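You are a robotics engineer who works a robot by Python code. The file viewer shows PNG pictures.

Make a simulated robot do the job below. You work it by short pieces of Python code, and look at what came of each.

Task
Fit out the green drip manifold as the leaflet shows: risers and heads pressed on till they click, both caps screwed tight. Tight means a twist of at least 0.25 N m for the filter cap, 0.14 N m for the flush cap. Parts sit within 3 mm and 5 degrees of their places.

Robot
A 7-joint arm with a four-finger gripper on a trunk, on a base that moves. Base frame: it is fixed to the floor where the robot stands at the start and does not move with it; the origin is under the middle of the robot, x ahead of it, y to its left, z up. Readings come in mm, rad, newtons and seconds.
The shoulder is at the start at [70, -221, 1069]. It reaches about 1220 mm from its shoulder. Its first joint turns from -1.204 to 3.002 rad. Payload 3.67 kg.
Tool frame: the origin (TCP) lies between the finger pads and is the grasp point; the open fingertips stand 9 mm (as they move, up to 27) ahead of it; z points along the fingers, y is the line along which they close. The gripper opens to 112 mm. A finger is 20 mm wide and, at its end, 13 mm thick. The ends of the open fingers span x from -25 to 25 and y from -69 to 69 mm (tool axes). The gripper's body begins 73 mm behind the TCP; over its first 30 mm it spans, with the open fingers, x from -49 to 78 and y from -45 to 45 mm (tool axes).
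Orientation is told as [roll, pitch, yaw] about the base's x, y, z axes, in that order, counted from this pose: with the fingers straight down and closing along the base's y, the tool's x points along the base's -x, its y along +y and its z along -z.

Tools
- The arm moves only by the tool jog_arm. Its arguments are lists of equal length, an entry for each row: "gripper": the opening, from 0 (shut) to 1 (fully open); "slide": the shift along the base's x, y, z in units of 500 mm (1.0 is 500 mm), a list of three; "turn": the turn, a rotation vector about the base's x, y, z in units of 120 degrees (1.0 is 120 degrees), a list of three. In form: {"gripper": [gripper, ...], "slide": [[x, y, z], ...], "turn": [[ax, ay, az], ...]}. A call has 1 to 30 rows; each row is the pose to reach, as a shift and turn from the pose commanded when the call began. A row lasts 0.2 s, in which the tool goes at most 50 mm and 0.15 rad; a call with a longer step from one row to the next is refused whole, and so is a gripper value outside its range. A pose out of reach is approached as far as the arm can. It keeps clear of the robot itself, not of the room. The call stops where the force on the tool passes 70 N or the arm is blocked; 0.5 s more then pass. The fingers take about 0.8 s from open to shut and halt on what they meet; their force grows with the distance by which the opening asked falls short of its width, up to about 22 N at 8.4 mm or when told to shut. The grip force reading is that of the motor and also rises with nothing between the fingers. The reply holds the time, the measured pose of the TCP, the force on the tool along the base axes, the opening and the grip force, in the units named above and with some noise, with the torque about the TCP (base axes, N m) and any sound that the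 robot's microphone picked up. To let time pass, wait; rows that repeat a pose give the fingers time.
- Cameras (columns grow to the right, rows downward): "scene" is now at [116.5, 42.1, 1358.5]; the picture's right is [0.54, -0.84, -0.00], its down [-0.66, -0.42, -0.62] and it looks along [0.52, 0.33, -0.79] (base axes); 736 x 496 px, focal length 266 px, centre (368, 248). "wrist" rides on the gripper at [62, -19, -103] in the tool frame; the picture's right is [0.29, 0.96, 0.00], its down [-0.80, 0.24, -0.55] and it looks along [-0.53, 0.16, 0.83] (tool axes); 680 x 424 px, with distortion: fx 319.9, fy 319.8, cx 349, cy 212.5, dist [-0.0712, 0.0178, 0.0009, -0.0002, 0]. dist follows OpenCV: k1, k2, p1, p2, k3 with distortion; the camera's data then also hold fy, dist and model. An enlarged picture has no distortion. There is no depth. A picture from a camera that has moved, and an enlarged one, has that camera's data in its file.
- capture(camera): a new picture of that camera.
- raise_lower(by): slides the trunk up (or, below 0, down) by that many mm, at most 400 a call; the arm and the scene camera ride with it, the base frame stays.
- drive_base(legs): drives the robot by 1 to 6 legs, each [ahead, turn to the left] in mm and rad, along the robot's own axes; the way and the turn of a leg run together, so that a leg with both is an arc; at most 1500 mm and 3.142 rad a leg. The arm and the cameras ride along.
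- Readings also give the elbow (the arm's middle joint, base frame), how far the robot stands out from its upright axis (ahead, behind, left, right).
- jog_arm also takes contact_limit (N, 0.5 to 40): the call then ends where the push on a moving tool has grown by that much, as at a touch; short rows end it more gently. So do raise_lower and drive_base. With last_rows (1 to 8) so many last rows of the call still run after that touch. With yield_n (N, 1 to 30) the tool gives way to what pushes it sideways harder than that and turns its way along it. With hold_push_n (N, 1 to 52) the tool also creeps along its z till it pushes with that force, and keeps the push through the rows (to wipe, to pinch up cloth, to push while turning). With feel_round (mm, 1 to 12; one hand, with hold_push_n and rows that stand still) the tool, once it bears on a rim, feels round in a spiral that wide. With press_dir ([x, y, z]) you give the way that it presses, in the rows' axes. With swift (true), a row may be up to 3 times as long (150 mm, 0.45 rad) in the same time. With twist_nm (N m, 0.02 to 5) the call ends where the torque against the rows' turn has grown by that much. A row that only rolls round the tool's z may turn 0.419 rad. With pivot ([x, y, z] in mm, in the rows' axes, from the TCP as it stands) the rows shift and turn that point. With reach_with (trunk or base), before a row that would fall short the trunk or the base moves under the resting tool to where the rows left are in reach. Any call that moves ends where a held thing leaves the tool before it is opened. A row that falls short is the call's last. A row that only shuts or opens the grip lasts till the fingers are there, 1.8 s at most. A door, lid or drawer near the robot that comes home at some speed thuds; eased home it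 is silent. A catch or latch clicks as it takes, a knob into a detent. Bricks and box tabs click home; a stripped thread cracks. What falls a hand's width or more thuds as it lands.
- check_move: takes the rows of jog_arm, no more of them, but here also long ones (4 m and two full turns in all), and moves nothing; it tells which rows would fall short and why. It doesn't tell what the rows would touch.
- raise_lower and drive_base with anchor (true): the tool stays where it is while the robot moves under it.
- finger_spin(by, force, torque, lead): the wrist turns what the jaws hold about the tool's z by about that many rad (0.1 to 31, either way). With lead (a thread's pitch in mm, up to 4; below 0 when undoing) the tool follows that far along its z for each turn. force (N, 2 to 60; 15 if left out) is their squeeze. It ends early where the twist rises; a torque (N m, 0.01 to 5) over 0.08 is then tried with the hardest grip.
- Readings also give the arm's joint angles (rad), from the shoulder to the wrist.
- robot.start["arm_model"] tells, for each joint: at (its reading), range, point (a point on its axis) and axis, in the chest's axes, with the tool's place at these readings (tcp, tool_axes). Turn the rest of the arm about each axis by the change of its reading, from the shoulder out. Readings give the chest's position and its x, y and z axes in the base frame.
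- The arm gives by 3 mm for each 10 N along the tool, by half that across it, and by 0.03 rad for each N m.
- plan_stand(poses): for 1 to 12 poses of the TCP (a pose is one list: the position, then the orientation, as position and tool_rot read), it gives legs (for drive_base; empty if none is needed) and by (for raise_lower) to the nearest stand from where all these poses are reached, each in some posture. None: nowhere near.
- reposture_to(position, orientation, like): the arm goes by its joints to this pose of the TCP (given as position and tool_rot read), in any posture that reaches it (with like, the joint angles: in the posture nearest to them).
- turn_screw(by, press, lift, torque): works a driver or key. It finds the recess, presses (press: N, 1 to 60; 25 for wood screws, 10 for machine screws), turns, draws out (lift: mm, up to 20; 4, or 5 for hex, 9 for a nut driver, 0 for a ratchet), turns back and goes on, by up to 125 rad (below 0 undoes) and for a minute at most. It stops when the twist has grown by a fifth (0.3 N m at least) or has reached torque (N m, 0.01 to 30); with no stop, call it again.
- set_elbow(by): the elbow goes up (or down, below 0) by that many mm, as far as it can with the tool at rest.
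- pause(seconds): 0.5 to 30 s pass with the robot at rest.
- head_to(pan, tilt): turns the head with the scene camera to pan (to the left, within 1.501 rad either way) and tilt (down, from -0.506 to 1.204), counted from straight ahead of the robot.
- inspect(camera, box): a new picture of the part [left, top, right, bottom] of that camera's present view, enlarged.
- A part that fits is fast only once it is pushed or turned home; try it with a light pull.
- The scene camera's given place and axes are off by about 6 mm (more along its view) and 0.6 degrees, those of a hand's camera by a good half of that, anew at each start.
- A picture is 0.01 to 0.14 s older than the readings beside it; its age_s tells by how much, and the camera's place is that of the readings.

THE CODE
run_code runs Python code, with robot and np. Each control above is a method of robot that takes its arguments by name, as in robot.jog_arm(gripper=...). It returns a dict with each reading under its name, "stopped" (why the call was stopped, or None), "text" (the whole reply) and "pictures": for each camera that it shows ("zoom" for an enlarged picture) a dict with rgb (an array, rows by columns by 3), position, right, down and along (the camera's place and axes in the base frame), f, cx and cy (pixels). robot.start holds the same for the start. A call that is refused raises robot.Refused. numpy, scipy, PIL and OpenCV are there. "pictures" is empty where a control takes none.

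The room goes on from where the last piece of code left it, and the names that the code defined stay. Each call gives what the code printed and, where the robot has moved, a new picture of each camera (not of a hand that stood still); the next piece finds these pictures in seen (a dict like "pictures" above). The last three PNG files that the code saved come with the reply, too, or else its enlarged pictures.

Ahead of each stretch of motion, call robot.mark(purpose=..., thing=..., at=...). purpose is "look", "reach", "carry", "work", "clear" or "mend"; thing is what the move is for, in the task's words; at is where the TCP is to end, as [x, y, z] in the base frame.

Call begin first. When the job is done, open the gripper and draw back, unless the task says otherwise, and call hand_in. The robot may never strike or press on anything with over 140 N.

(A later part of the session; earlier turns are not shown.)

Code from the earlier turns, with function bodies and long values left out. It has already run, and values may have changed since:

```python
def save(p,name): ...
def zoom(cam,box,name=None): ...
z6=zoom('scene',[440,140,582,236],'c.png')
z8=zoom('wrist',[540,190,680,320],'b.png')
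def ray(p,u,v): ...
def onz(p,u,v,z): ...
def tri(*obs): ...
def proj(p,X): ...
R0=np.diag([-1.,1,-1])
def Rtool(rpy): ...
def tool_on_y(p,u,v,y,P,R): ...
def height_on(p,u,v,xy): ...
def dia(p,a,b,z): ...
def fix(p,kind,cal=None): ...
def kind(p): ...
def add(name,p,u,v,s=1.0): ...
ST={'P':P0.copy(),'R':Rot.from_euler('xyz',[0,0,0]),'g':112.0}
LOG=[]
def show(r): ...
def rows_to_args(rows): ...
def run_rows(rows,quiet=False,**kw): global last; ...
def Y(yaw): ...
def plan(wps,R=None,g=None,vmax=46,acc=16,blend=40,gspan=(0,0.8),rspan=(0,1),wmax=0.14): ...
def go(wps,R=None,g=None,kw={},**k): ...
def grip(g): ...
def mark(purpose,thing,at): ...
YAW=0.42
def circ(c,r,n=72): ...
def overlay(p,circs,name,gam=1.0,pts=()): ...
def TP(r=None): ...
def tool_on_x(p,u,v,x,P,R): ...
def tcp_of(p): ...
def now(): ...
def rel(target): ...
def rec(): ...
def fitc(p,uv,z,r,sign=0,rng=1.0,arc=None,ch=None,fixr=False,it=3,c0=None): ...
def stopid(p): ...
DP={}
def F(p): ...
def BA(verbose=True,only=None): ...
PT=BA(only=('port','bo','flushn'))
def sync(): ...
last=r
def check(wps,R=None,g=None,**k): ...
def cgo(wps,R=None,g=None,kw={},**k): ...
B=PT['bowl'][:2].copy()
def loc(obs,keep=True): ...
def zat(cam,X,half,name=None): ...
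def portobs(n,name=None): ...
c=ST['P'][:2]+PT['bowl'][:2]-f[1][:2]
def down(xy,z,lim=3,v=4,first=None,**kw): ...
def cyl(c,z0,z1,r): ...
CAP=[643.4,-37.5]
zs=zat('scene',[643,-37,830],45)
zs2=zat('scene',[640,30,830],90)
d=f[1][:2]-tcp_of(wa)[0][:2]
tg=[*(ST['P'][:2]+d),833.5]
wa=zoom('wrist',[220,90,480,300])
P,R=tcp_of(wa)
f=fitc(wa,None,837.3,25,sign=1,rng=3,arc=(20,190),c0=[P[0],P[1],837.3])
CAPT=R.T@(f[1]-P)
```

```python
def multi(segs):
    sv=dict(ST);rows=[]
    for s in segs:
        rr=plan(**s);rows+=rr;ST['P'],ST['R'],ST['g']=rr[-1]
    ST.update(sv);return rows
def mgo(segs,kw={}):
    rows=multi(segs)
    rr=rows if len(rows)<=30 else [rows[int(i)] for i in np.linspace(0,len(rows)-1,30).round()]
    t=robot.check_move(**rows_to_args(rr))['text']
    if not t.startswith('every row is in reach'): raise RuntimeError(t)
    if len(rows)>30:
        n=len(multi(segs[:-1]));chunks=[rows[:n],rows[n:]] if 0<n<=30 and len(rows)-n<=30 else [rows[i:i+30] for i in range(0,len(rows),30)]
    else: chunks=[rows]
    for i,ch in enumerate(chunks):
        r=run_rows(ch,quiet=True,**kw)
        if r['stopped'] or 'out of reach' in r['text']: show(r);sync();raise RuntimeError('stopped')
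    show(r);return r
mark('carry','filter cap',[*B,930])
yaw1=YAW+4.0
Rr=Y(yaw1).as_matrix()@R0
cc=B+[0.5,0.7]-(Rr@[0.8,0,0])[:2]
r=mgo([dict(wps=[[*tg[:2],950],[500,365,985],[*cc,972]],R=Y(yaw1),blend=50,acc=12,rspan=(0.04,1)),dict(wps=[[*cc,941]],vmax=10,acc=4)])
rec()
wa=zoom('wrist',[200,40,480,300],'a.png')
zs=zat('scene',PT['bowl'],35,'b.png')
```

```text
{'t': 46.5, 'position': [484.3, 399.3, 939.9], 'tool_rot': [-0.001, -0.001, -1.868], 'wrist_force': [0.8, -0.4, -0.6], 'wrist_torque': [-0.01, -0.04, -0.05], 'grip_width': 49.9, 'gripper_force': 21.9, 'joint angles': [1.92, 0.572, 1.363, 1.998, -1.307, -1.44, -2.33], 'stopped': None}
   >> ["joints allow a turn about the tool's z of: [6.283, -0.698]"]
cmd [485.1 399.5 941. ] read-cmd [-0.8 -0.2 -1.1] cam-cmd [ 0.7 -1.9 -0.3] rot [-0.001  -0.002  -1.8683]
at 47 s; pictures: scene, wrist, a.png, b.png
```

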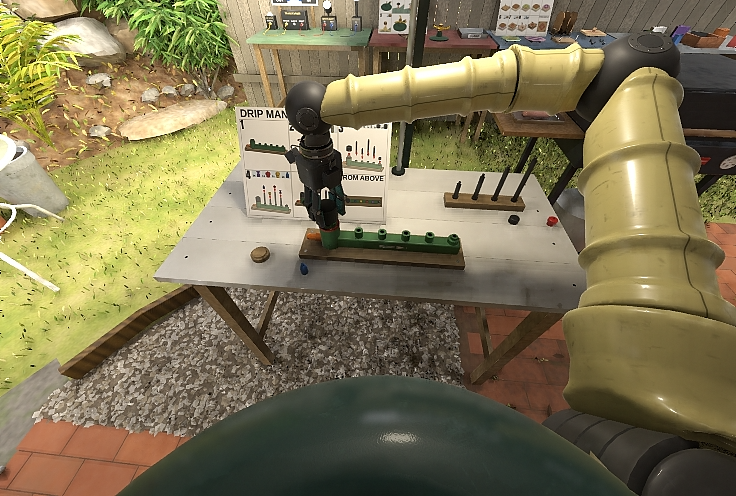

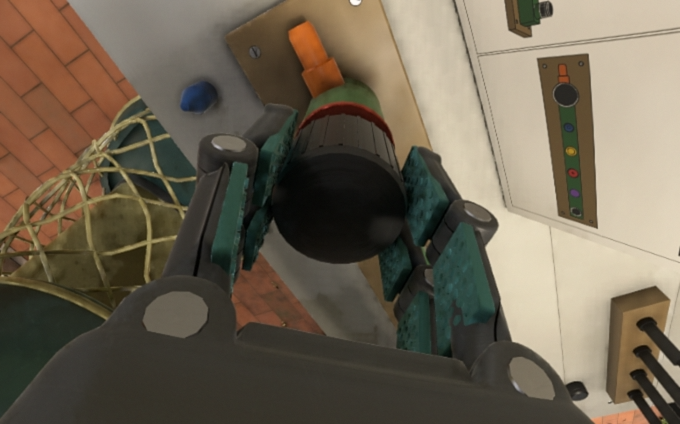

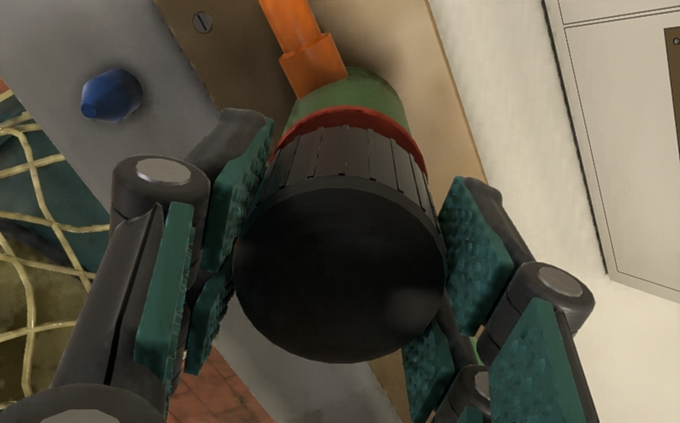

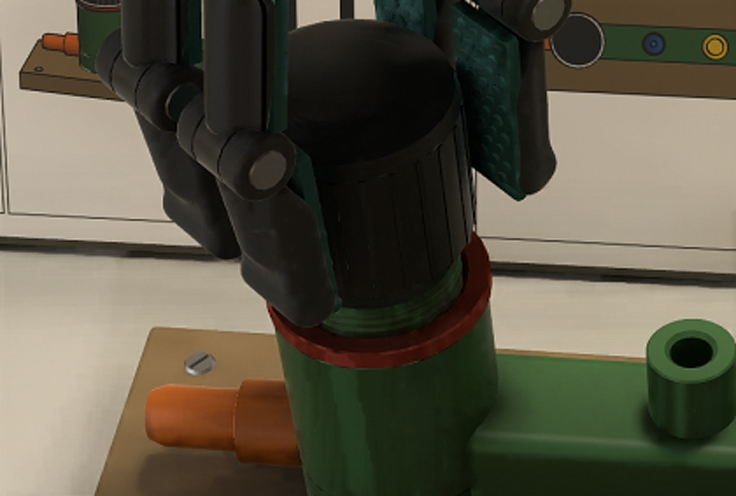

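```python
w5a=zoom('wrist',[170,0,390,137],'a.png')
w5b=zoom('wrist',[555,275,680,424],'b.png')
print(proj(F(w5a),[PT['boardscrew3'],[378.5,411.2,835.3]]))
```

```text
[[262.9143 161.2523]
 [ 52.7733 325.72  ]]
at 47 s; pictures: a.png, b.png
```

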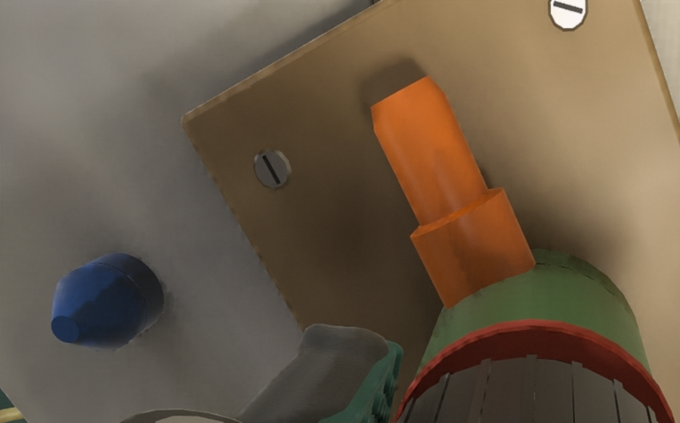

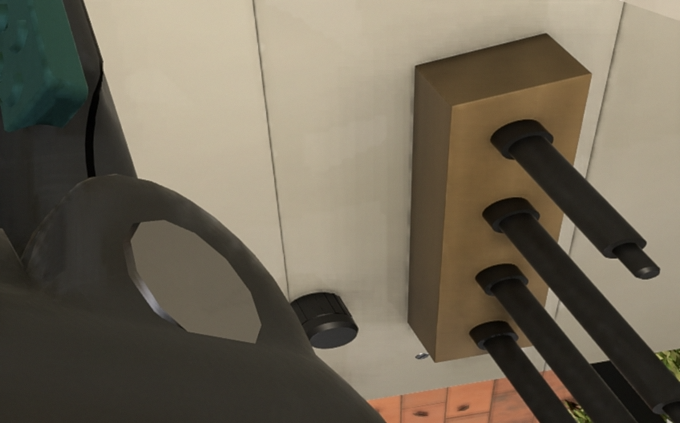

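```python
add('boardscrew3',w5a,271,169.5);add('boardscrew4',w5a,568,8,1.5);add('bluetop',w5a,64.5,329.5)
add('rackc1',w5b,435.5,362,1.5);add('flushcap',w5b,334,337.5,2);add('screw3',w5b,422,356.5,1.5)
add('rackc2',w5b,451.5,105.5,1.5);add('rackc2',z6,61.5,245,1.5);add('rackc2',z8,250.5,103.5,1.5)
add('rackc3',w5b,591,72.5,1.5);add('rackc3',z6,59,193,1.5)
add('r1top',w5b,647,271.5,1.5);add('r1top',z6,139.5,138.5,1.5)
PT=BA();print(DP[stopid(w5a)])
P,R=tcp_of(fix(wa,None,DP[stopid(wa)]));print('tcp',P,ST['P'])
f=fitc(wa,None,P[2]+4.3,25.1,sign=1,rng=2,arc=(170,330),c0=P+[0,0,4.3]);print(f,R.T@(f[1]-P))
cs=cyl(f[1],P[2]-36,P[2]+4.3,25.1)+cyl(PT['bowl'],883,887.5,26.7)
overlay(wa,cs,'a.png',0.5);overlay(zs,cs,'b.png',0.5)
```

```text
scene [-0.3842  3.7595  7.5983 -0.006  -0.0066 -0.0066] [1.4027 1.434  1.1884 0.002  0.0018 0.001 ]
wrist [ 4.356  -1.7363 -3.7074  0.0035 -0.0002 -0.0052] [0.2431 0.4333 0.8512 0.0019 0.0013 0.0011]
rms 0.4760669995392714
bluetop [379.  410.8 834.6] [0.5 0.4 1. ] [1.2, 0.5, 0.3]
boardscrew [590.4  80.8 816.8] [0.6 0.6 1. ] [0.6, 0.4, 0.3]
boardscrew2 [656.1 110.6 816.8] [0.6 0.7 1. ] [0.6, 0.6]
boardscrew3 [426.3 441.2 816.8] [0.4 0.4 0.9] [0.4, 0.6, 1.8, 0.1, 1.1, 0.2]
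boardscrew4 [492.  471.  816.5] [0.5 0.5 1.1] [0.7, 0.4, 1.2]
boss [362.9 546.4 814.5] [0.5 0.8 1.2] [2.6, 0.3, 1.4]
bowl [485.2 399.  896.3] [0.5 0.4 1.1] [0.0, 0.0]
corner [ 632.9 -263.7  798. ] [0.8 0.7 3.2] [1.3, 0.2]
filtertop [ 672.1 -131.5  882.6] [0.6 0.6 1.1] [0.5, 0.3, 0.8]
flushcap [835.1 -16.  815.3] [0.9 0.8 1.4] [3.1, 1.6, 0.7, 0.6, 1.6]
flushneck [615.7 112.4 870. ] [0.5 0.6 1. ] [1.3, 0.2, 0.9]
port1 [516.2 330.6 870.4] [0.4 0.4 1. ] [0.0, 0.4, 0.3, 0.3, 0.2]
port2 [541.1 276.  870.4] [0.5 0.4 1. ] [0.1, 0.3, 0.1, 0.1]
port3 [566.1 221.2 870.4] [0.6 0.5 1. ] [0.1, 0.3]
port4 [591.  166.8 870.5] [0.5 0.6 1. ] [0.5, 0.1, 0.7]
r1top [832.  166.6 879.6] [1.3 0.9 1.2] [0.0, 0.0]
rackc1 [897.  -34.7 819.8] [1.  0.7 1.3] [0.6, 1.3, 0.7, 0.4]
rackc2 [797.6 183.2 819.9] [0.8 0.7 1.2] [0.3, 0.6, 0.3]
rackc3 [842.5 203.7 820.1] [1.4 0.9 1.4] [0.1, 0.2]
redtip [ 875.2 -114.3  826.9] [2.2 1.  2.2] [1.4, 1.7]
screw1 [ 674.1 -188.9  798.5] [0.7 0.6 1.2] [1.5, 0.5, 0.5]
screw2 [ 799.  -132.2  798.6] [0.9 0.7 1.3] [0.3, 0.4]
screw3 [924.1 -75.3 798.5] [1.  0.7 1.3] [0.3, 0.4, 0.1, 0.2, 0.4]
screw4 [1049.4  -18.3  798.5] [1.5 0.9 1.3] [0.2, 0.2]
[-0.8225 -0.4855 -0.2331  0.0005 -0.0003 -0.0006]
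tcp [484.8989 398.1449 940.5962] [485.1122 399.4694 941.    ]
(array([339.6057, 285.5797]), array([485.1632, 399.0065, 944.8962]), 25.17, 0.05) [ 0.8941 -0.007  -4.3015]
at 47 s; pictures: a.png, b.png
```

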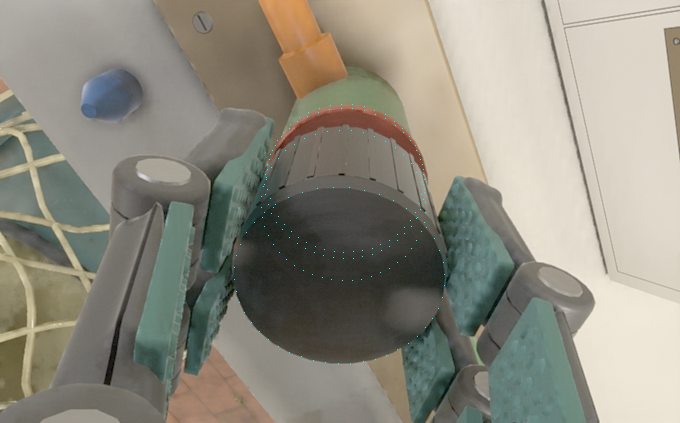

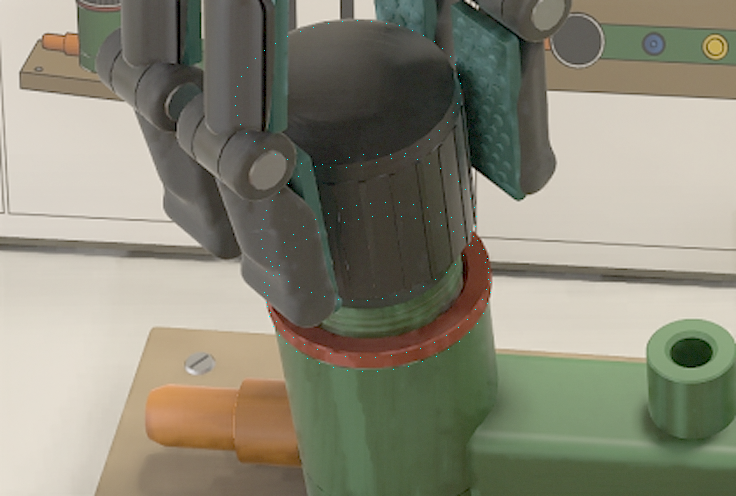

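```python
r=down(ST['P'][:2].copy(),920,4,3);rec()
zs=zat('scene',PT['bowl'],35,'b.png')
```

```text
{'t': 48.1, 'position': [485.7, 398.3, 931.1], 'tool_rot': [0.003, -0.005, -1.867], 'wrist_force': [0.7, -3.1, -1.1], 'wrist_torque': [-0.08, -0.02, 0.02], 'grip_width': 49.9, 'gripper_force': 21.3, 'joint angles': [1.915, 0.571, 1.349, 2.002, -1.316, -1.431, -2.328], 'stopped': "stopped in row 6: the force on the tool changed by as much as was asked; the commanded pose now lies on the row's line, as far along as the tool got"}
   >> ["joints allow a turn about the tool's z of: [6.283, -0.698]", "stopped in row 6: the force on the tool changed by as much as was asked; the commanded pose now lies on the row's line, as far along as the tool got"]
cmd [485.1 399.5 931. ] read-cmd [ 0.6 -1.2  0.1] cam-cmd [ 1.3 -2.2 -0.1] rot [ 0.0022 -0.0058 -1.8655]
at 48 s; pictures: scene, wrist, b.png
```

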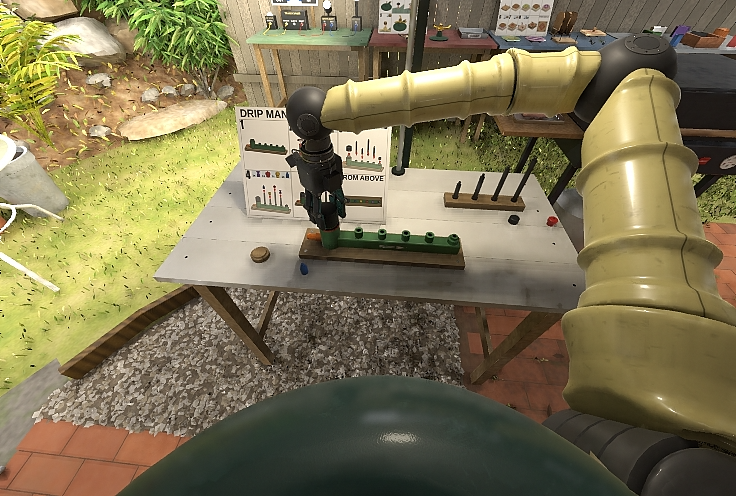

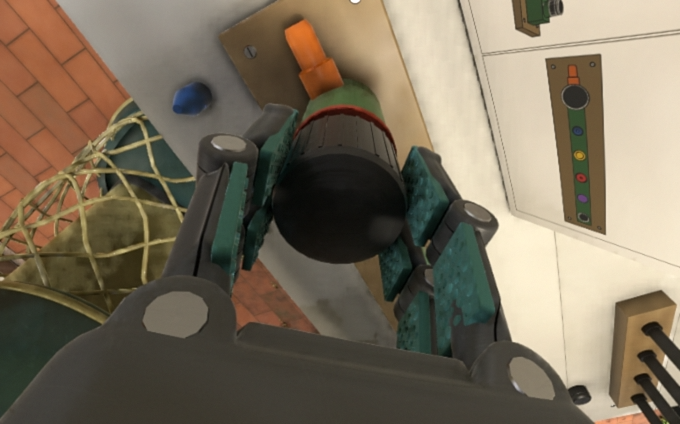

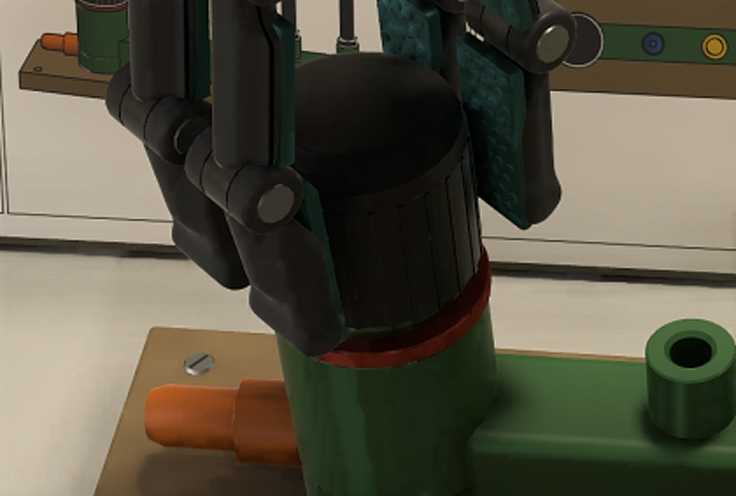

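```python
def screw(total,step,g,ecc=0.0,shift=(0,0),push=5,twist=0.15,dz=0.0):
    global last
    n=int(np.ceil(abs(total)/step))+1;w=np.ones(n);w[0]=w[-1]=0.5;ang=np.cumsum(w)/w.sum()*total
    e0=ST['R'].as_matrix()@R0@[ecc,0,0]
    sl=[(e0-Y(-a).apply(e0)+np.array([*shift,0])*min(1,(i+1)/2)+[0,0,dz*a/total]) for i,a in enumerate(ang)]
    kw={}
    if push: kw['hold_push_n']=push
    if twist: kw['twist_nm']=twist
    args=dict(gripper=[g/112]*n,slide=[(s/500).tolist() for s in sl],turn=[[0,0,float(-a/np.radians(120))] for a in ang])
    t=robot.check_move(**args)['text']
    if not t.startswith('every row'): raise RuntimeError(t)
    j0=last['joint angles'][6];y0=ST['R'].as_euler('xyz')[2]
    r=robot.jog_arm(**args,**kw);last=r;show(r);LOG.append({k:v for k,v in r.items() if k!='pictures'})
    a=total if not r['stopped'] else y0-r['tool_rot'][2]
    zz=(now()[0][2]+r['position'][2])/2
    Pn=ST['P']+e0-Y(-a).apply(e0)+[*shift,dz*min(1,abs(a/total))]
    if push: Pn[2]=zz
    ST['P']=Pn;ST['R']=Y(-a)*ST['R'];ST['g']=g
    return r
mark('work','filter cap',[*B,924])
r=screw(5.1,0.28,38,ecc=0.9,shift=(0.1,-0.4),push=5,twist=0.2)
rec()
zs=zat('scene',PT['bowl'],35,'b.png')
```

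```text
{'t': 52.5, 'position': [486.1, 398.9, 928.7], 'tool_rot': [0.0, 0.001, -0.686], 'wrist_force': [4.1, -5.0, 6.0], 'wrist_torque': [-0.03, 0.01, 0.01], 'grip_width': 49.9, 'gripper_force': 21.8, 'joint angles': [2.597, 0.04, 0.473, 2.004, -0.426, -0.703, 2.122], 'stopped': None}
   >> ["joints allow a turn about the tool's z of: [1.396, -5.76]"]
cmd [486.2 399.4 928.4] read-cmd [-0.1 -0.5  0.3] cam-cmd [ 0.8 -1.9 -0.3] rot [ 0.0005 -0.0013 -0.6848]
at 53 s; pictures: scene, wrist, b.png
```

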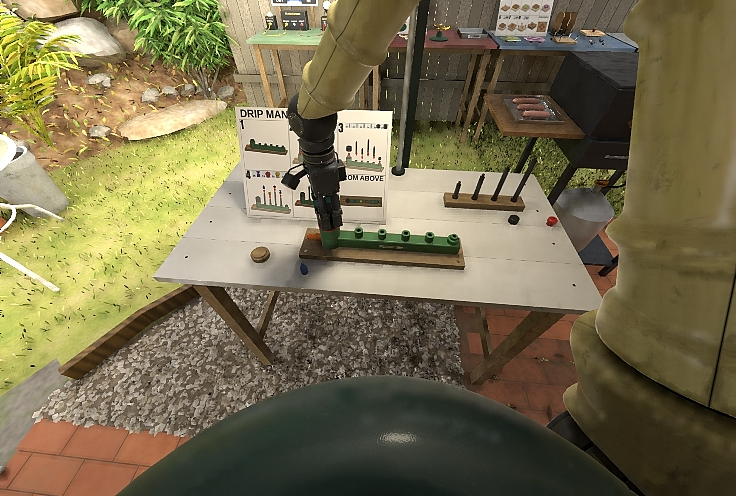

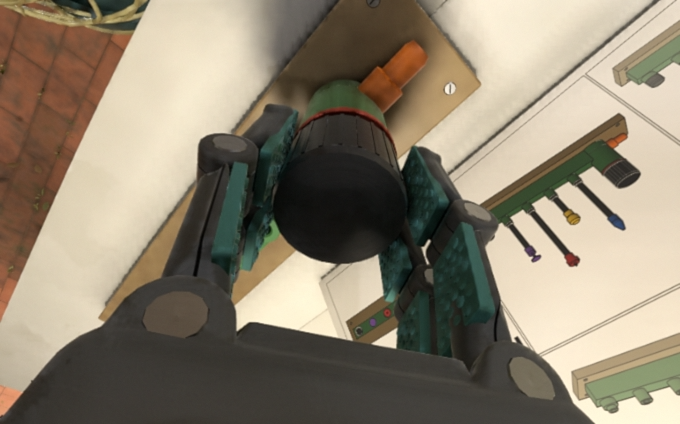

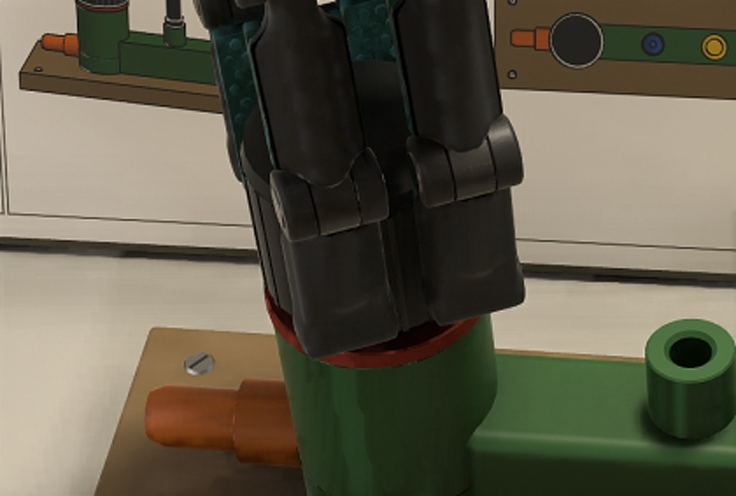

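```python
def windback(total,gopen,gshut,shift=(0,0),dz=0):
    global last
    n=int(np.ceil(total/0.41))+1;w=np.ones(n);w[0]=w[-1]=0.5;ang=np.cumsum(w)/w.sum()*total
    s=(np.array([*shift,dz])/500).tolist()
    args=dict(gripper=[gopen/112]*(n+2),slide=[[0,0,0]]+[s]*(n+1),turn=[[0,0,0],[0,0,float(0.08/np.radians(120))]]+[[0,0,float(a/np.radians(120))] for a in ang])
    t=robot.check_move(**args)['text']
    if not t.startswith('every row'): raise RuntimeError(t)
    r=robot.jog_arm(**args);last=r;show(r)
    assert not r['stopped'] and 'out of reach' not in r['text']
    ST['P']=ST['P']+[*shift,dz];ST['R']=Y(total)*ST['R'];ST['g']=gopen
    ST['P'][2]=(now()[0][2]+r['position'][2])/2
    return grip(gshut)
r=windback(5.2,60,45,shift=(-0.1,-0.2),dz=1)
rec()
```

```text
{'t': 57.0, 'position': [484.6, 398.5, 928.2], 'tool_rot': [-0.003, -0.001, -1.762], 'wrist_force': [0.1, 0.1, 0.6], 'wrist_torque': [-0.02, -0.03, -0.02], 'grip_width': 59.5, 'gripper_force': 0.1, 'joint angles': [2.025, 0.546, 1.216, 2.005, -1.257, -1.323, -2.461], 'stopped': None}
   >> ["joints allow a turn about the tool's z of: [6.283, -0.524]"]
{'t': 58.1, 'position': [484.9, 399.0, 928.2], 'tool_rot': [0.0, 0.002, -1.761], 'wrist_force': [0.1, 5.8, 1.4], 'wrist_torque': [0.1, -0.1, 0.02], 'grip_width': 50.5, 'gripper_force': 11.8, 'joint angles': [2.025, 0.546, 1.216, 2.005, -1.258, -1.319, -2.461], 'stopped': None}
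   >> ['mean force: [0.47, 0.97, 0.29]', "joints allow a turn about the tool's z of: [6.283, -0.524]"]
cmd [486.1 399.2 927.9] read-cmd [-1.2 -0.2  0.3] cam-cmd [-1.  -0.2  0.3] rot [ 0.0001  0.0019 -1.7623]
at 58 s; pictures: scene, wrist
```

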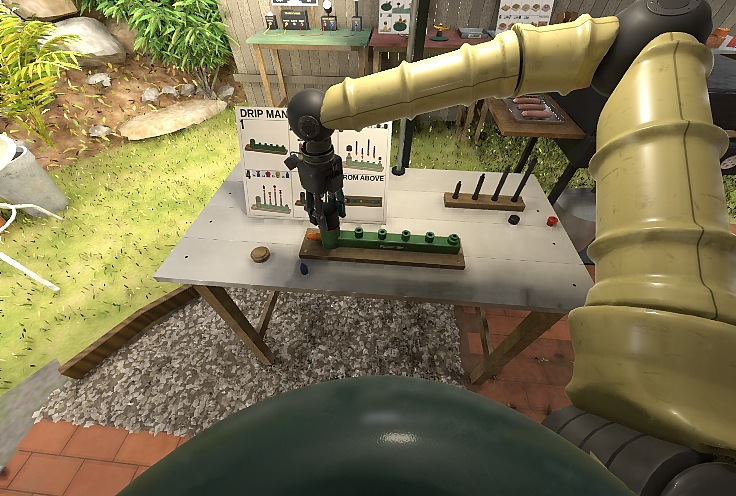

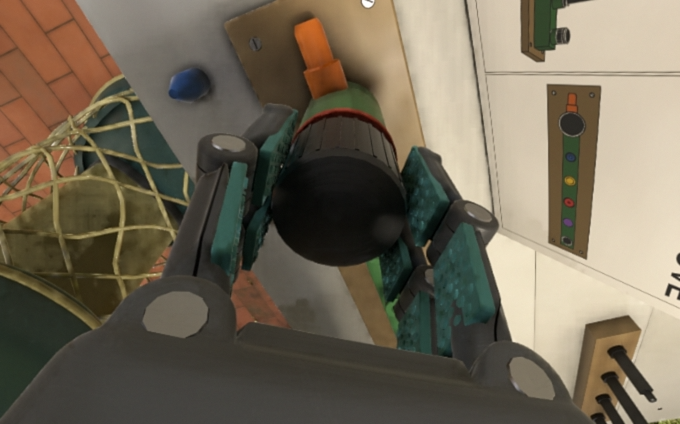

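```python
r=screw(5.4,0.26,45,ecc=0.3,shift=(0.2,0.3),push=4,twist=0.18)
rec()
zs=zat('scene',PT['bowl'],35,'b.png')
```

```text
{'t': 63.0, 'position': [485.7, 398.3, 925.4], 'tool_rot': [0.003, -0.002, -0.884], 'wrist_force': [0.5, 1.6, 3.7], 'wrist_torque': [0.02, 0.05, 0.02], 'grip_width': 50.4, 'gripper_force': 11.3, 'joint angles': [2.688, -0.192, 0.298, 2.007, 0.058, -0.644, 1.901], 'stopped': None}
   >> ["joints allow a turn about the tool's z of: [0.175, -5.934]"]
cmd [486.5 399.5 925.4] read-cmd [-0.8 -1.2  0. ] cam-cmd [ 0.5 -2.3 -0. ] rot [ 0.0018  0.0005 -0.8847]
at 63 s; pictures: scene, wrist, b.png
```

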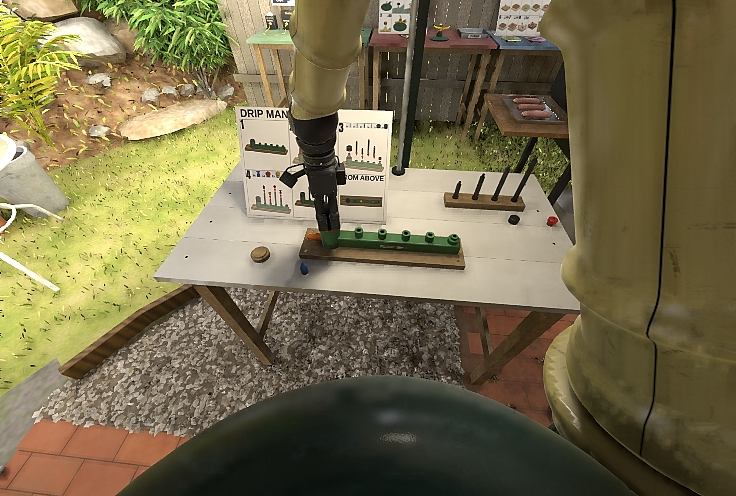

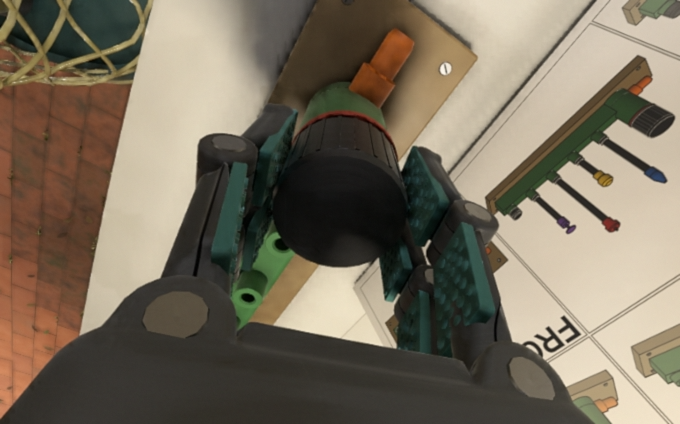

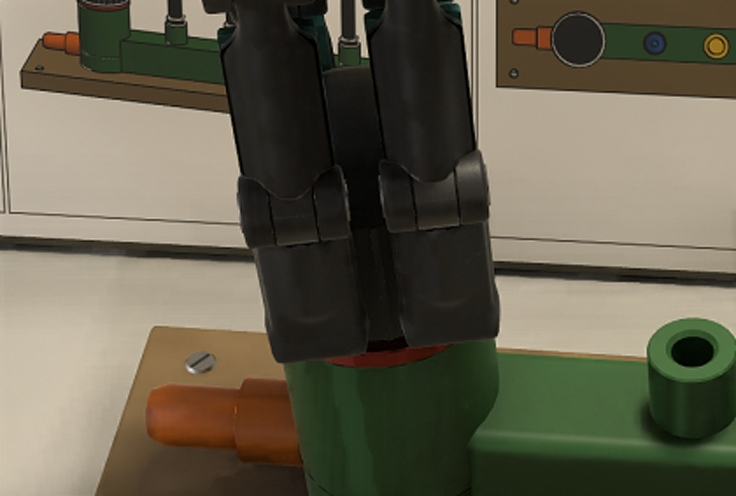

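```python
r=windback(5.3,60,45,shift=(-0.1,0.3),dz=1)
r=screw(5.0,0.22,45,ecc=0.0,push=4,twist=0.15)
rec()
zs=zat('scene',PT['bowl'],35,'b.png')
```

```text
{'t': 67.5, 'position': [486.2, 398.1, 925.4], 'tool_rot': [0.001, 0.002, -1.859], 'wrist_force': [-1.0, -0.4, -0.6], 'wrist_torque': [0.01, 0.02, 0.0], 'grip_width': 60.0, 'gripper_force': 0.1, 'joint angles': [2.114, 0.511, 1.105, 2.005, -1.203, -1.229, -2.395], 'stopped': None}
   >> ["joints allow a turn about the tool's z of: [5.76, -0.698]"]
{'t': 68.2, 'position': [484.6, 398.8, 924.0], 'tool_rot': [-0.002, 0.001, -1.866], 'wrist_force': [-1.1, 0.5, 0.3], 'wrist_torque': [-0.03, -0.06, 0.04], 'grip_width': 50.4, 'gripper_force': 12.8, 'joint angles': [2.114, 0.511, 1.103, 2.007, -1.201, -1.227, -2.388], 'stopped': None}
   >> ['mean force: [-0.81, 0.21, 0.02]', "joints allow a turn about the tool's z of: [5.76, -0.698]"]
{'t': 73.4, 'position': [486.8, 398.3, 921.7], 'tool_rot': [0.005, -0.001, -0.582], 'wrist_force': [0.7, 0.5, 5.0], 'wrist_torque': [0.17, 0.0, 0.06], 'grip_width': 50.4, 'gripper_force': 12.7, 'joint angles': [2.698, -0.243, 0.264, 2.007, 0.161, -0.642, 1.504], 'stopped': None}
   >> ["joints allow a turn about the tool's z of: [0.0, -5.585]"]
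cmd [486.4 399.8 921.4] read-cmd [ 0.4 -1.5  0.3] cam-cmd [ 0.3 -1.2 -0.3] rot [ 0.0035 -0.0021 -0.5793]
at 73 s; pictures: scene, wrist, b.png
```

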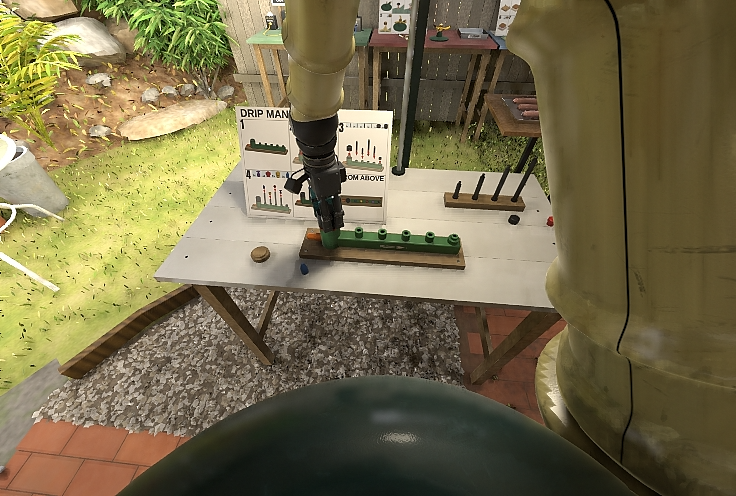

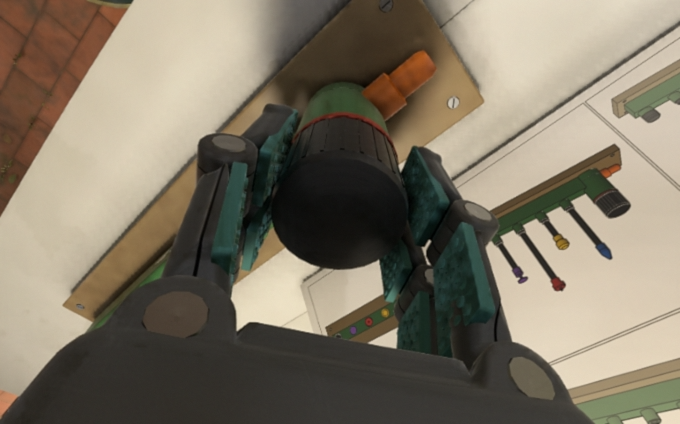

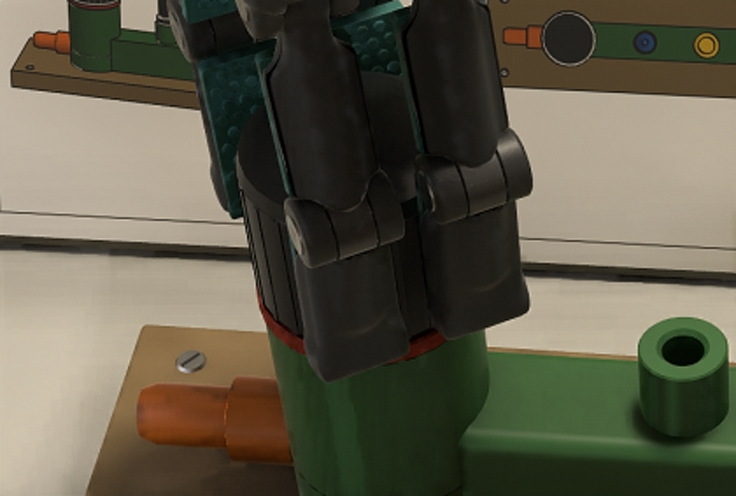

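```python
print(last['head pan, tilt'])
r=windback(2.4,60,38,shift=(0,0.1),dz=1.5)
r=screw(2.2,0.08,38,push=3,twist=0.2)
rec()
```

```text
[-0.202, 0.85]
{'t': 76.5, 'position': [485.3, 397.8, 920.6], 'tool_rot': [-0.003, 0.001, 1.822], 'wrist_force': [0.5, 0.6, -0.2], 'wrist_torque': [0.01, -0.02, -0.02], 'grip_width': 60.0, 'gripper_force': 0.1, 'joint angles': [2.471, 0.22, 0.644, 2.007, -0.77, -0.824, -0.098], 'stopped': None}
   >> ["joints allow a turn about the tool's z of: [2.443, -3.142]"]
{'t': 77.3, 'position': [486.2, 398.6, 921.4], 'tool_rot': [-0.001, 0.0, 1.82], 'wrist_force': [-0.3, 1.4, 1.5], 'wrist_torque': [0.07, -0.06, 0.01], 'grip_width': 49.7, 'gripper_force': 22.0, 'joint angles': [2.473, 0.22, 0.644, 2.005, -0.768, -0.826, -0.096], 'stopped': None}
   >> ['mean force: [0.19, 0.84, 0.71]', "joints allow a turn about the tool's z of: [2.443, -3.142]"]
{'t': 83.5, 'position': [485.0, 399.4, 921.5], 'tool_rot': [0.002, 0.0, -0.383], 'wrist_force': [-0.6, 0.0, 2.2], 'wrist_torque': [0.04, 0.32, -0.01], 'grip_width': 49.7, 'gripper_force': 21.5, 'joint angles': [2.686, -0.215, 0.286, 2.007, 0.096, -0.639, 1.367], 'stopped': None}
   >> ["joints allow a turn about the tool's z of: [0.175, -5.411]"]
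cmd [486.4 399.9 921. ] read-cmd [-1.4 -0.5  0.5] cam-cmd [-0.3 -0.8 -0.5] rot [ 0.0022 -0.001  -0.3825]
at 83 s; pictures: scene, wrist
```

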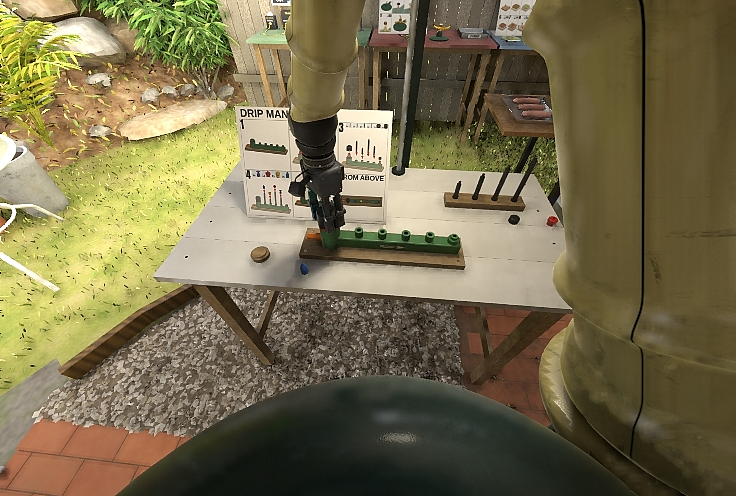

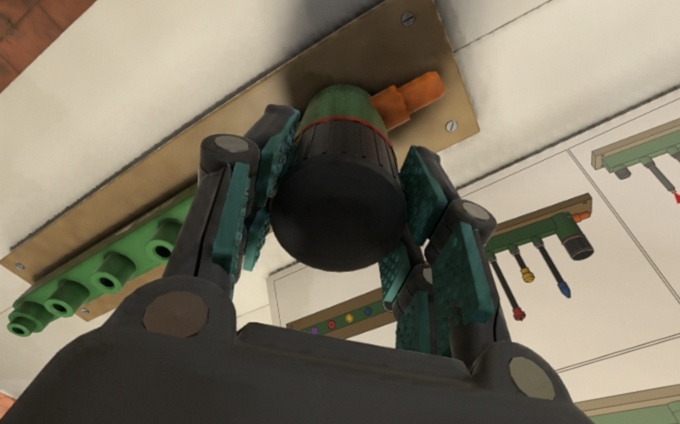

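```python
zs=zat('scene',PT['bowl']+[0,0,5],28)
wa=zoom('wrist',[240,70,440,280])
w6a=zoom('wrist',[330,0,500,150],'c.png')
P,R=tcp_of(wa);print(P)
for z in (926,928,930):
    f=fitc(wa,None,z,25.1,sign=1,rng=2,arc=(-90,40),c0=[P[0],P[1],z]);print(f)
cs=cyl(PT['bowl'],883,887.5,26.7)+[([*PT['bowl'][:2],928],25.1),(PT['port1'],6.4)]
overlay(zs,cs,'b.png',0.5);overlay(wa,cs,'a.png',0.5)
```

```text
[486.1383 399.0875 920.5061]
(array([336.4426, 308.9001]), array([488.2863, 398.6104, 926.    ]), 25.68, 0.05)
(array([336.5294, 308.792 ]), array([486.8537, 398.8375, 928.    ]), 25.18, 0.05)
(array([336.497 , 308.8374]), array([485.4547, 399.0382, 930.    ]), 24.66, 0.05)
at 83 s; pictures: c.png, b.png, a.png
```

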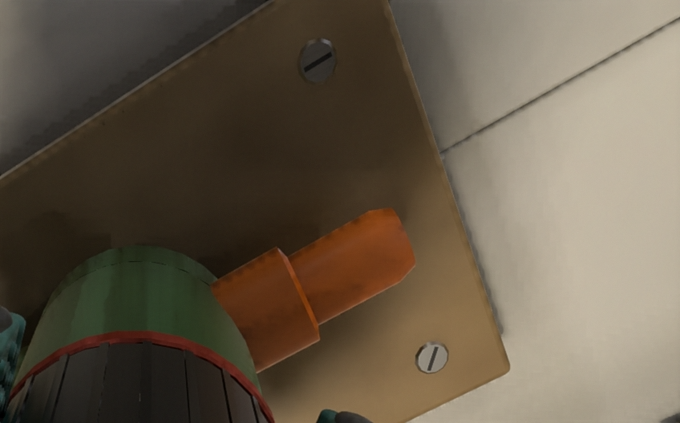

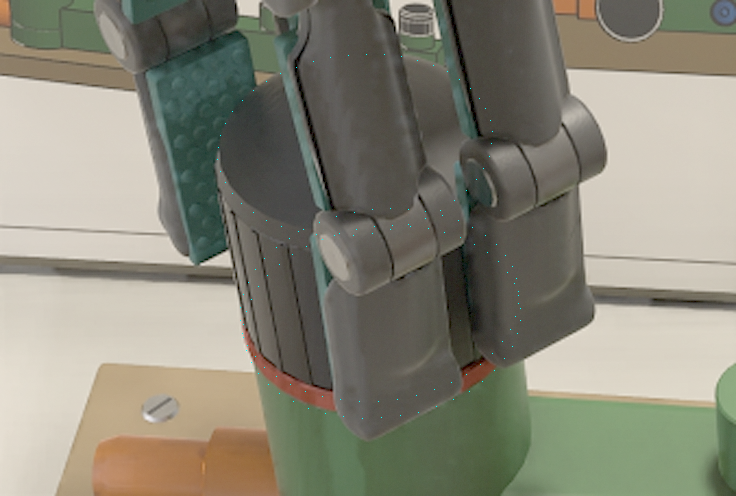

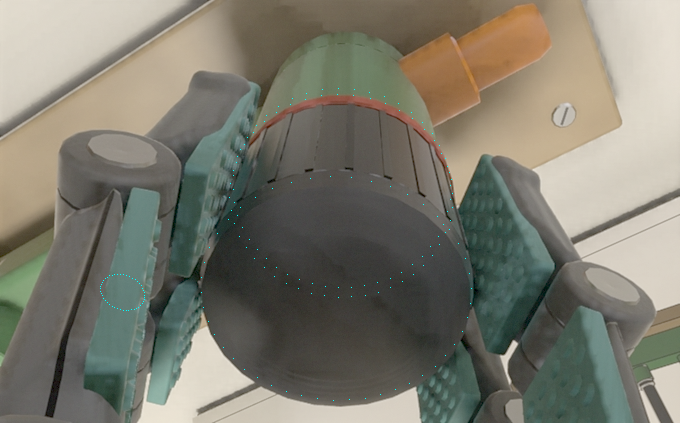

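```python
r=windback(3.0,60,38,shift=(0,0),dz=1.5)
r=screw(2.8,0.1,38,push=3,twist=0.2)
rec()
zs=zat('scene',PT['bowl']+[0,0,5],28);overlay(zs,cs,'b.png',0.5)
```

```text
{'t': 86.4, 'position': [485.6, 397.5, 922.1], 'tool_rot': [-0.004, -0.001, 2.619], 'wrist_force': [0.2, -0.3, -0.1], 'wrist_torque': [-0.02, -0.02, 0.0], 'grip_width': 59.7, 'gripper_force': 0.1, 'joint angles': [2.389, 0.318, 0.756, 2.007, -0.922, -0.922, -0.777], 'stopped': None}
   >> ["joints allow a turn about the tool's z of: [3.142, -2.443]"]
{'t': 86.9, 'position': [486.1, 397.7, 922.2], 'tool_rot': [-0.004, -0.001, 2.619], 'wrist_force': [0.8, 0.8, 1.5], 'wrist_torque': [-0.07, 0.04, 0.03], 'grip_width': 50.0, 'gripper_force': 21.9, 'joint angles': [2.388, 0.318, 0.756, 2.007, -0.923, -0.92, -0.778], 'stopped': None}
   >> ['mean force: [0.5, 0.22, 0.1]', "joints allow a turn about the tool's z of: [3.142, -2.443]"]
{'t': 90.7, 'position': [485.0, 398.2, 921.1], 'tool_rot': [-0.003, 0.0, 1.145], 'wrist_force': [2.2, 2.0, -0.2], 'wrist_torque': [0.13, 0.06, -0.36], 'grip_width': 49.8, 'gripper_force': 21.7, 'joint angles': [2.578, 0.051, 0.485, 2.007, -0.468, -0.698, 0.328], 'stopped': 'stopped in row 17: the torque grew by the amount asked; the commanded pose is now the measured one'}
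   >> ["joints allow a turn about the tool's z of: [1.571, -3.84]", 'stopped in row 17: the torque grew by the amount asked; the commanded pose is now the measured one']
cmd [486.4 399.9 921.1] read-cmd [-1.4 -1.7  0. ] cam-cmd [-1.2 -0.6 -0. ] rot [-0.0038 -0.0026  1.1471]
at 91 s; pictures: scene, wrist, b.png
```

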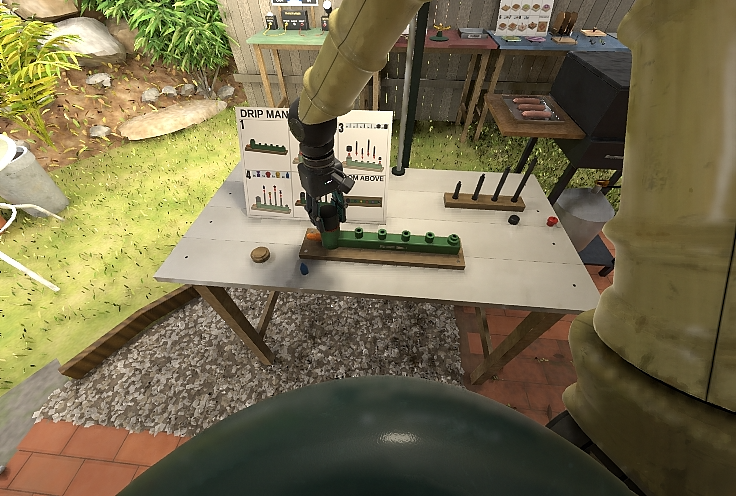

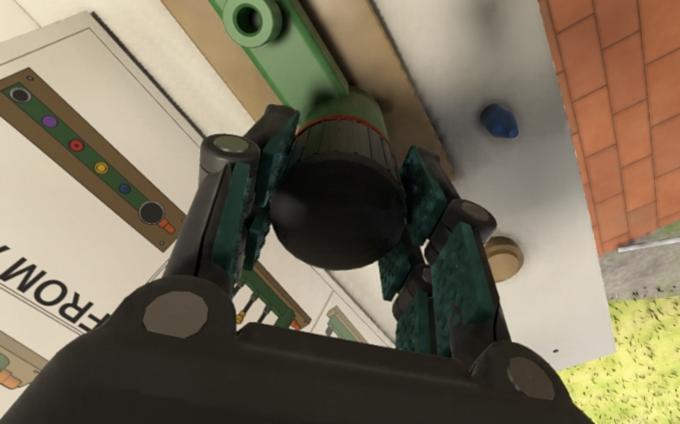

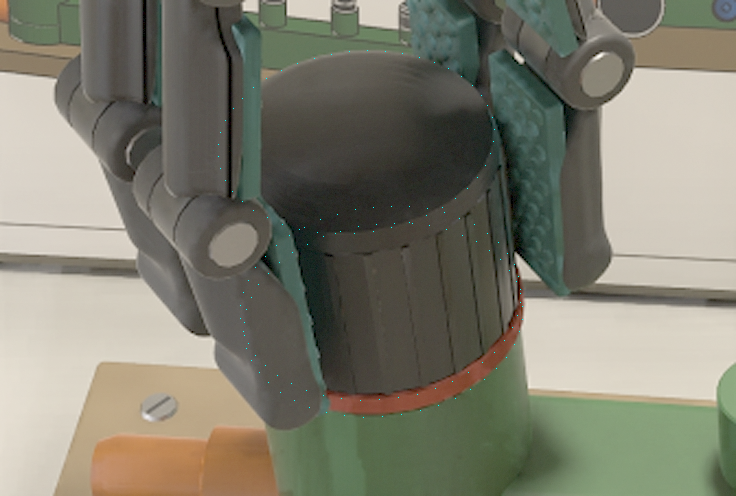

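```python
def nudge(a,g,n=2):
    global last
    r=robot.jog_arm(gripper=[g/112]*(n+1),slide=[[0,0,0]]*(n+1),turn=[[0,0,-a*min(1,(i+1)/n)/np.radians(120)] for i in range(n+1)])
    last=r;ST['R']=Y(-a)*ST['R'];print(r['t'],r['tool_rot'],r['wrist_force'],r['wrist_torque'],r['grip_width'],[l for l in r['text'].split('\n') if 'sound' in l or 'mean' in l or 'heard' in l])
    return r
r=nudge(0.025,38)
```

```text
91.4 [-0.002, -0.005, 1.138] [3.5, 2.9, -0.4] [0.32, 0.33, -0.12] 49.8 []
at 91 s; pictures: scene, wrist
```

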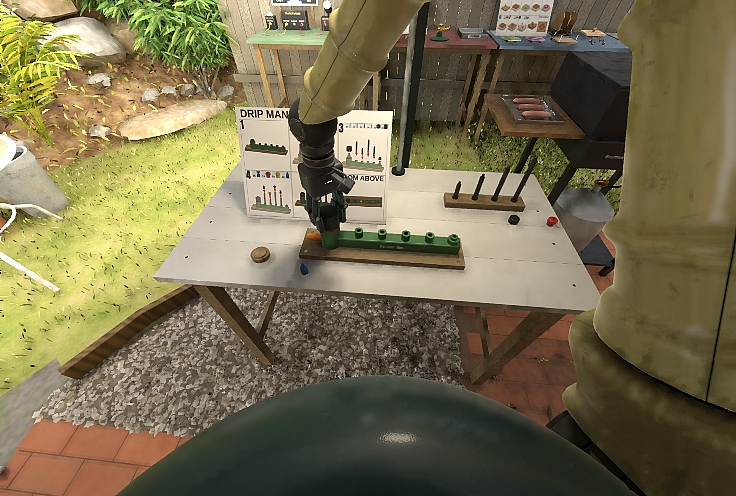

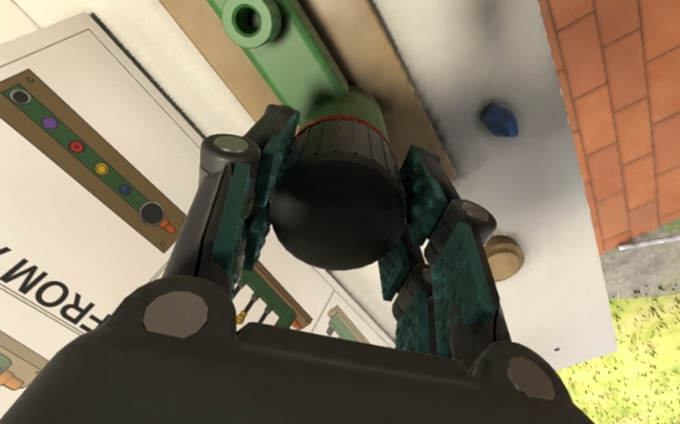

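```python
r=nudge(0.045,38)
for i in range(3):
    if r['wrist_torque'][2]>=0.36: break
    r=nudge(0.025,38)
```

```text
92.1 [-0.002, -0.003, 1.103] [2.4, 0.6, -0.2] [0.31, 0.43, 0.06] 49.8 []
92.8 [-0.001, -0.002, 1.08] [2.7, 1.0, 0.3] [-0.1, -0.52, 0.46] 49.8 []
at 93 s; pictures: scene, wrist
```

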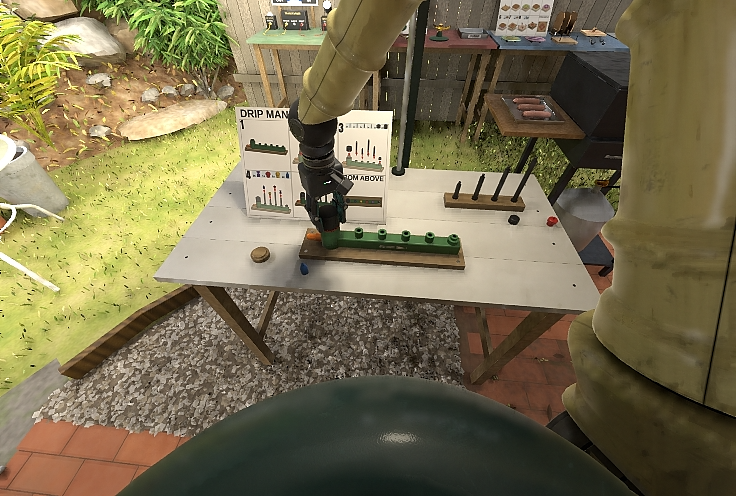

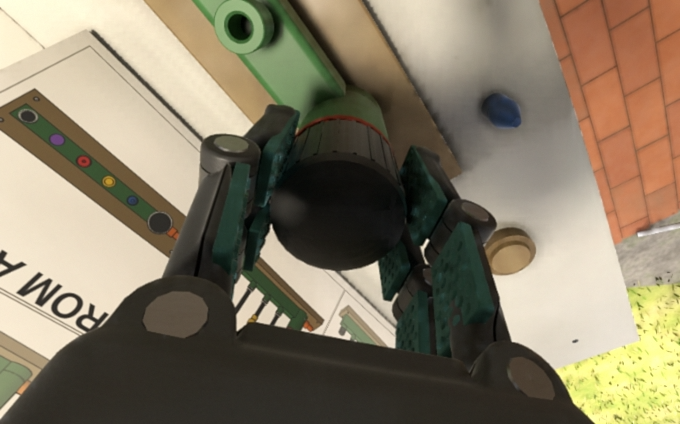

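```python
mark('clear','filter cap',[*B,975])
r=grip(62)
sync();print(ST['P'],ST['R'].as_euler('xyz'))
FC=PT['flushcap'][:2].copy()
mark('reach','flush cap',[*FC,829])
p0=ST['P'].copy()
r=mgo([dict(wps=[[p0[0],p0[1],1000],[790,-20,935],[*FC,868]],R=Y(2.0),g=44,blend=30,acc=12,rspan=(0.1,0.8),gspan=(0.2,0.8))])
rec()
wa=zoom('wrist',[270,90,420,200])
P,R=tcp_of(wa)
f=fitc(wa,None,814,13.2,sign=1,rng=2.5,arc=(30,200),c0=[*FC,814]);print(f,P)
overlay(wa,cyl(f[1],798,814,f[2]),'a.png',0.6)
zs=zat('scene',[*FC,900],90,'b.png')
```

```text
{'t': 93.4, 'position': [485.0, 398.1, 920.7], 'tool_rot': [-0.002, -0.004, 1.064], 'wrist_force': [0.1, -0.2, 0.5], 'wrist_torque': [-0.02, -0.02, -0.03], 'grip_width': 62.3, 'gripper_force': 0.1, 'joint angles': [2.587, 0.035, 0.471, 2.009, -0.435, -0.684, 0.386], 'stopped': None}
   >> ['mean force: [0.83, 0.7, 0.0]', "joints allow a turn about the tool's z of: [1.396, -4.014]"]
[485.2422 398.3713 920.3004] [-0.0018 -0.0038  1.0638]
{'t': 98.3, 'position': [835.2, -15.2, 868.6], 'tool_rot': [0.001, 0.002, 1.998], 'wrist_force': [-0.7, 0.4, -0.2], 'wrist_torque': [-0.01, 0.02, 0.0], 'grip_width': 43.3, 'gripper_force': 0.1, 'joint angles': [2.752, 0.946, -0.012, 1.888, -1.089, -1.005, -0.991], 'stopped': None}
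   >> ["joints allow a turn about the tool's z of: [5.76, -2.094]"]
cmd [835.1 -16.  868. ] read-cmd [0.1 0.8 0.6] cam-cmd [-0.7  1.2 -0.7] rot [0.0006 0.0025 1.9983]
(array([326.435 , 251.8774]), array([834.9364, -15.1407, 814.    ]), 13.95, 0.01) [834.4053 -14.8527 867.2556]
at 98 s; pictures: scene, wrist, a.png, b.png
```

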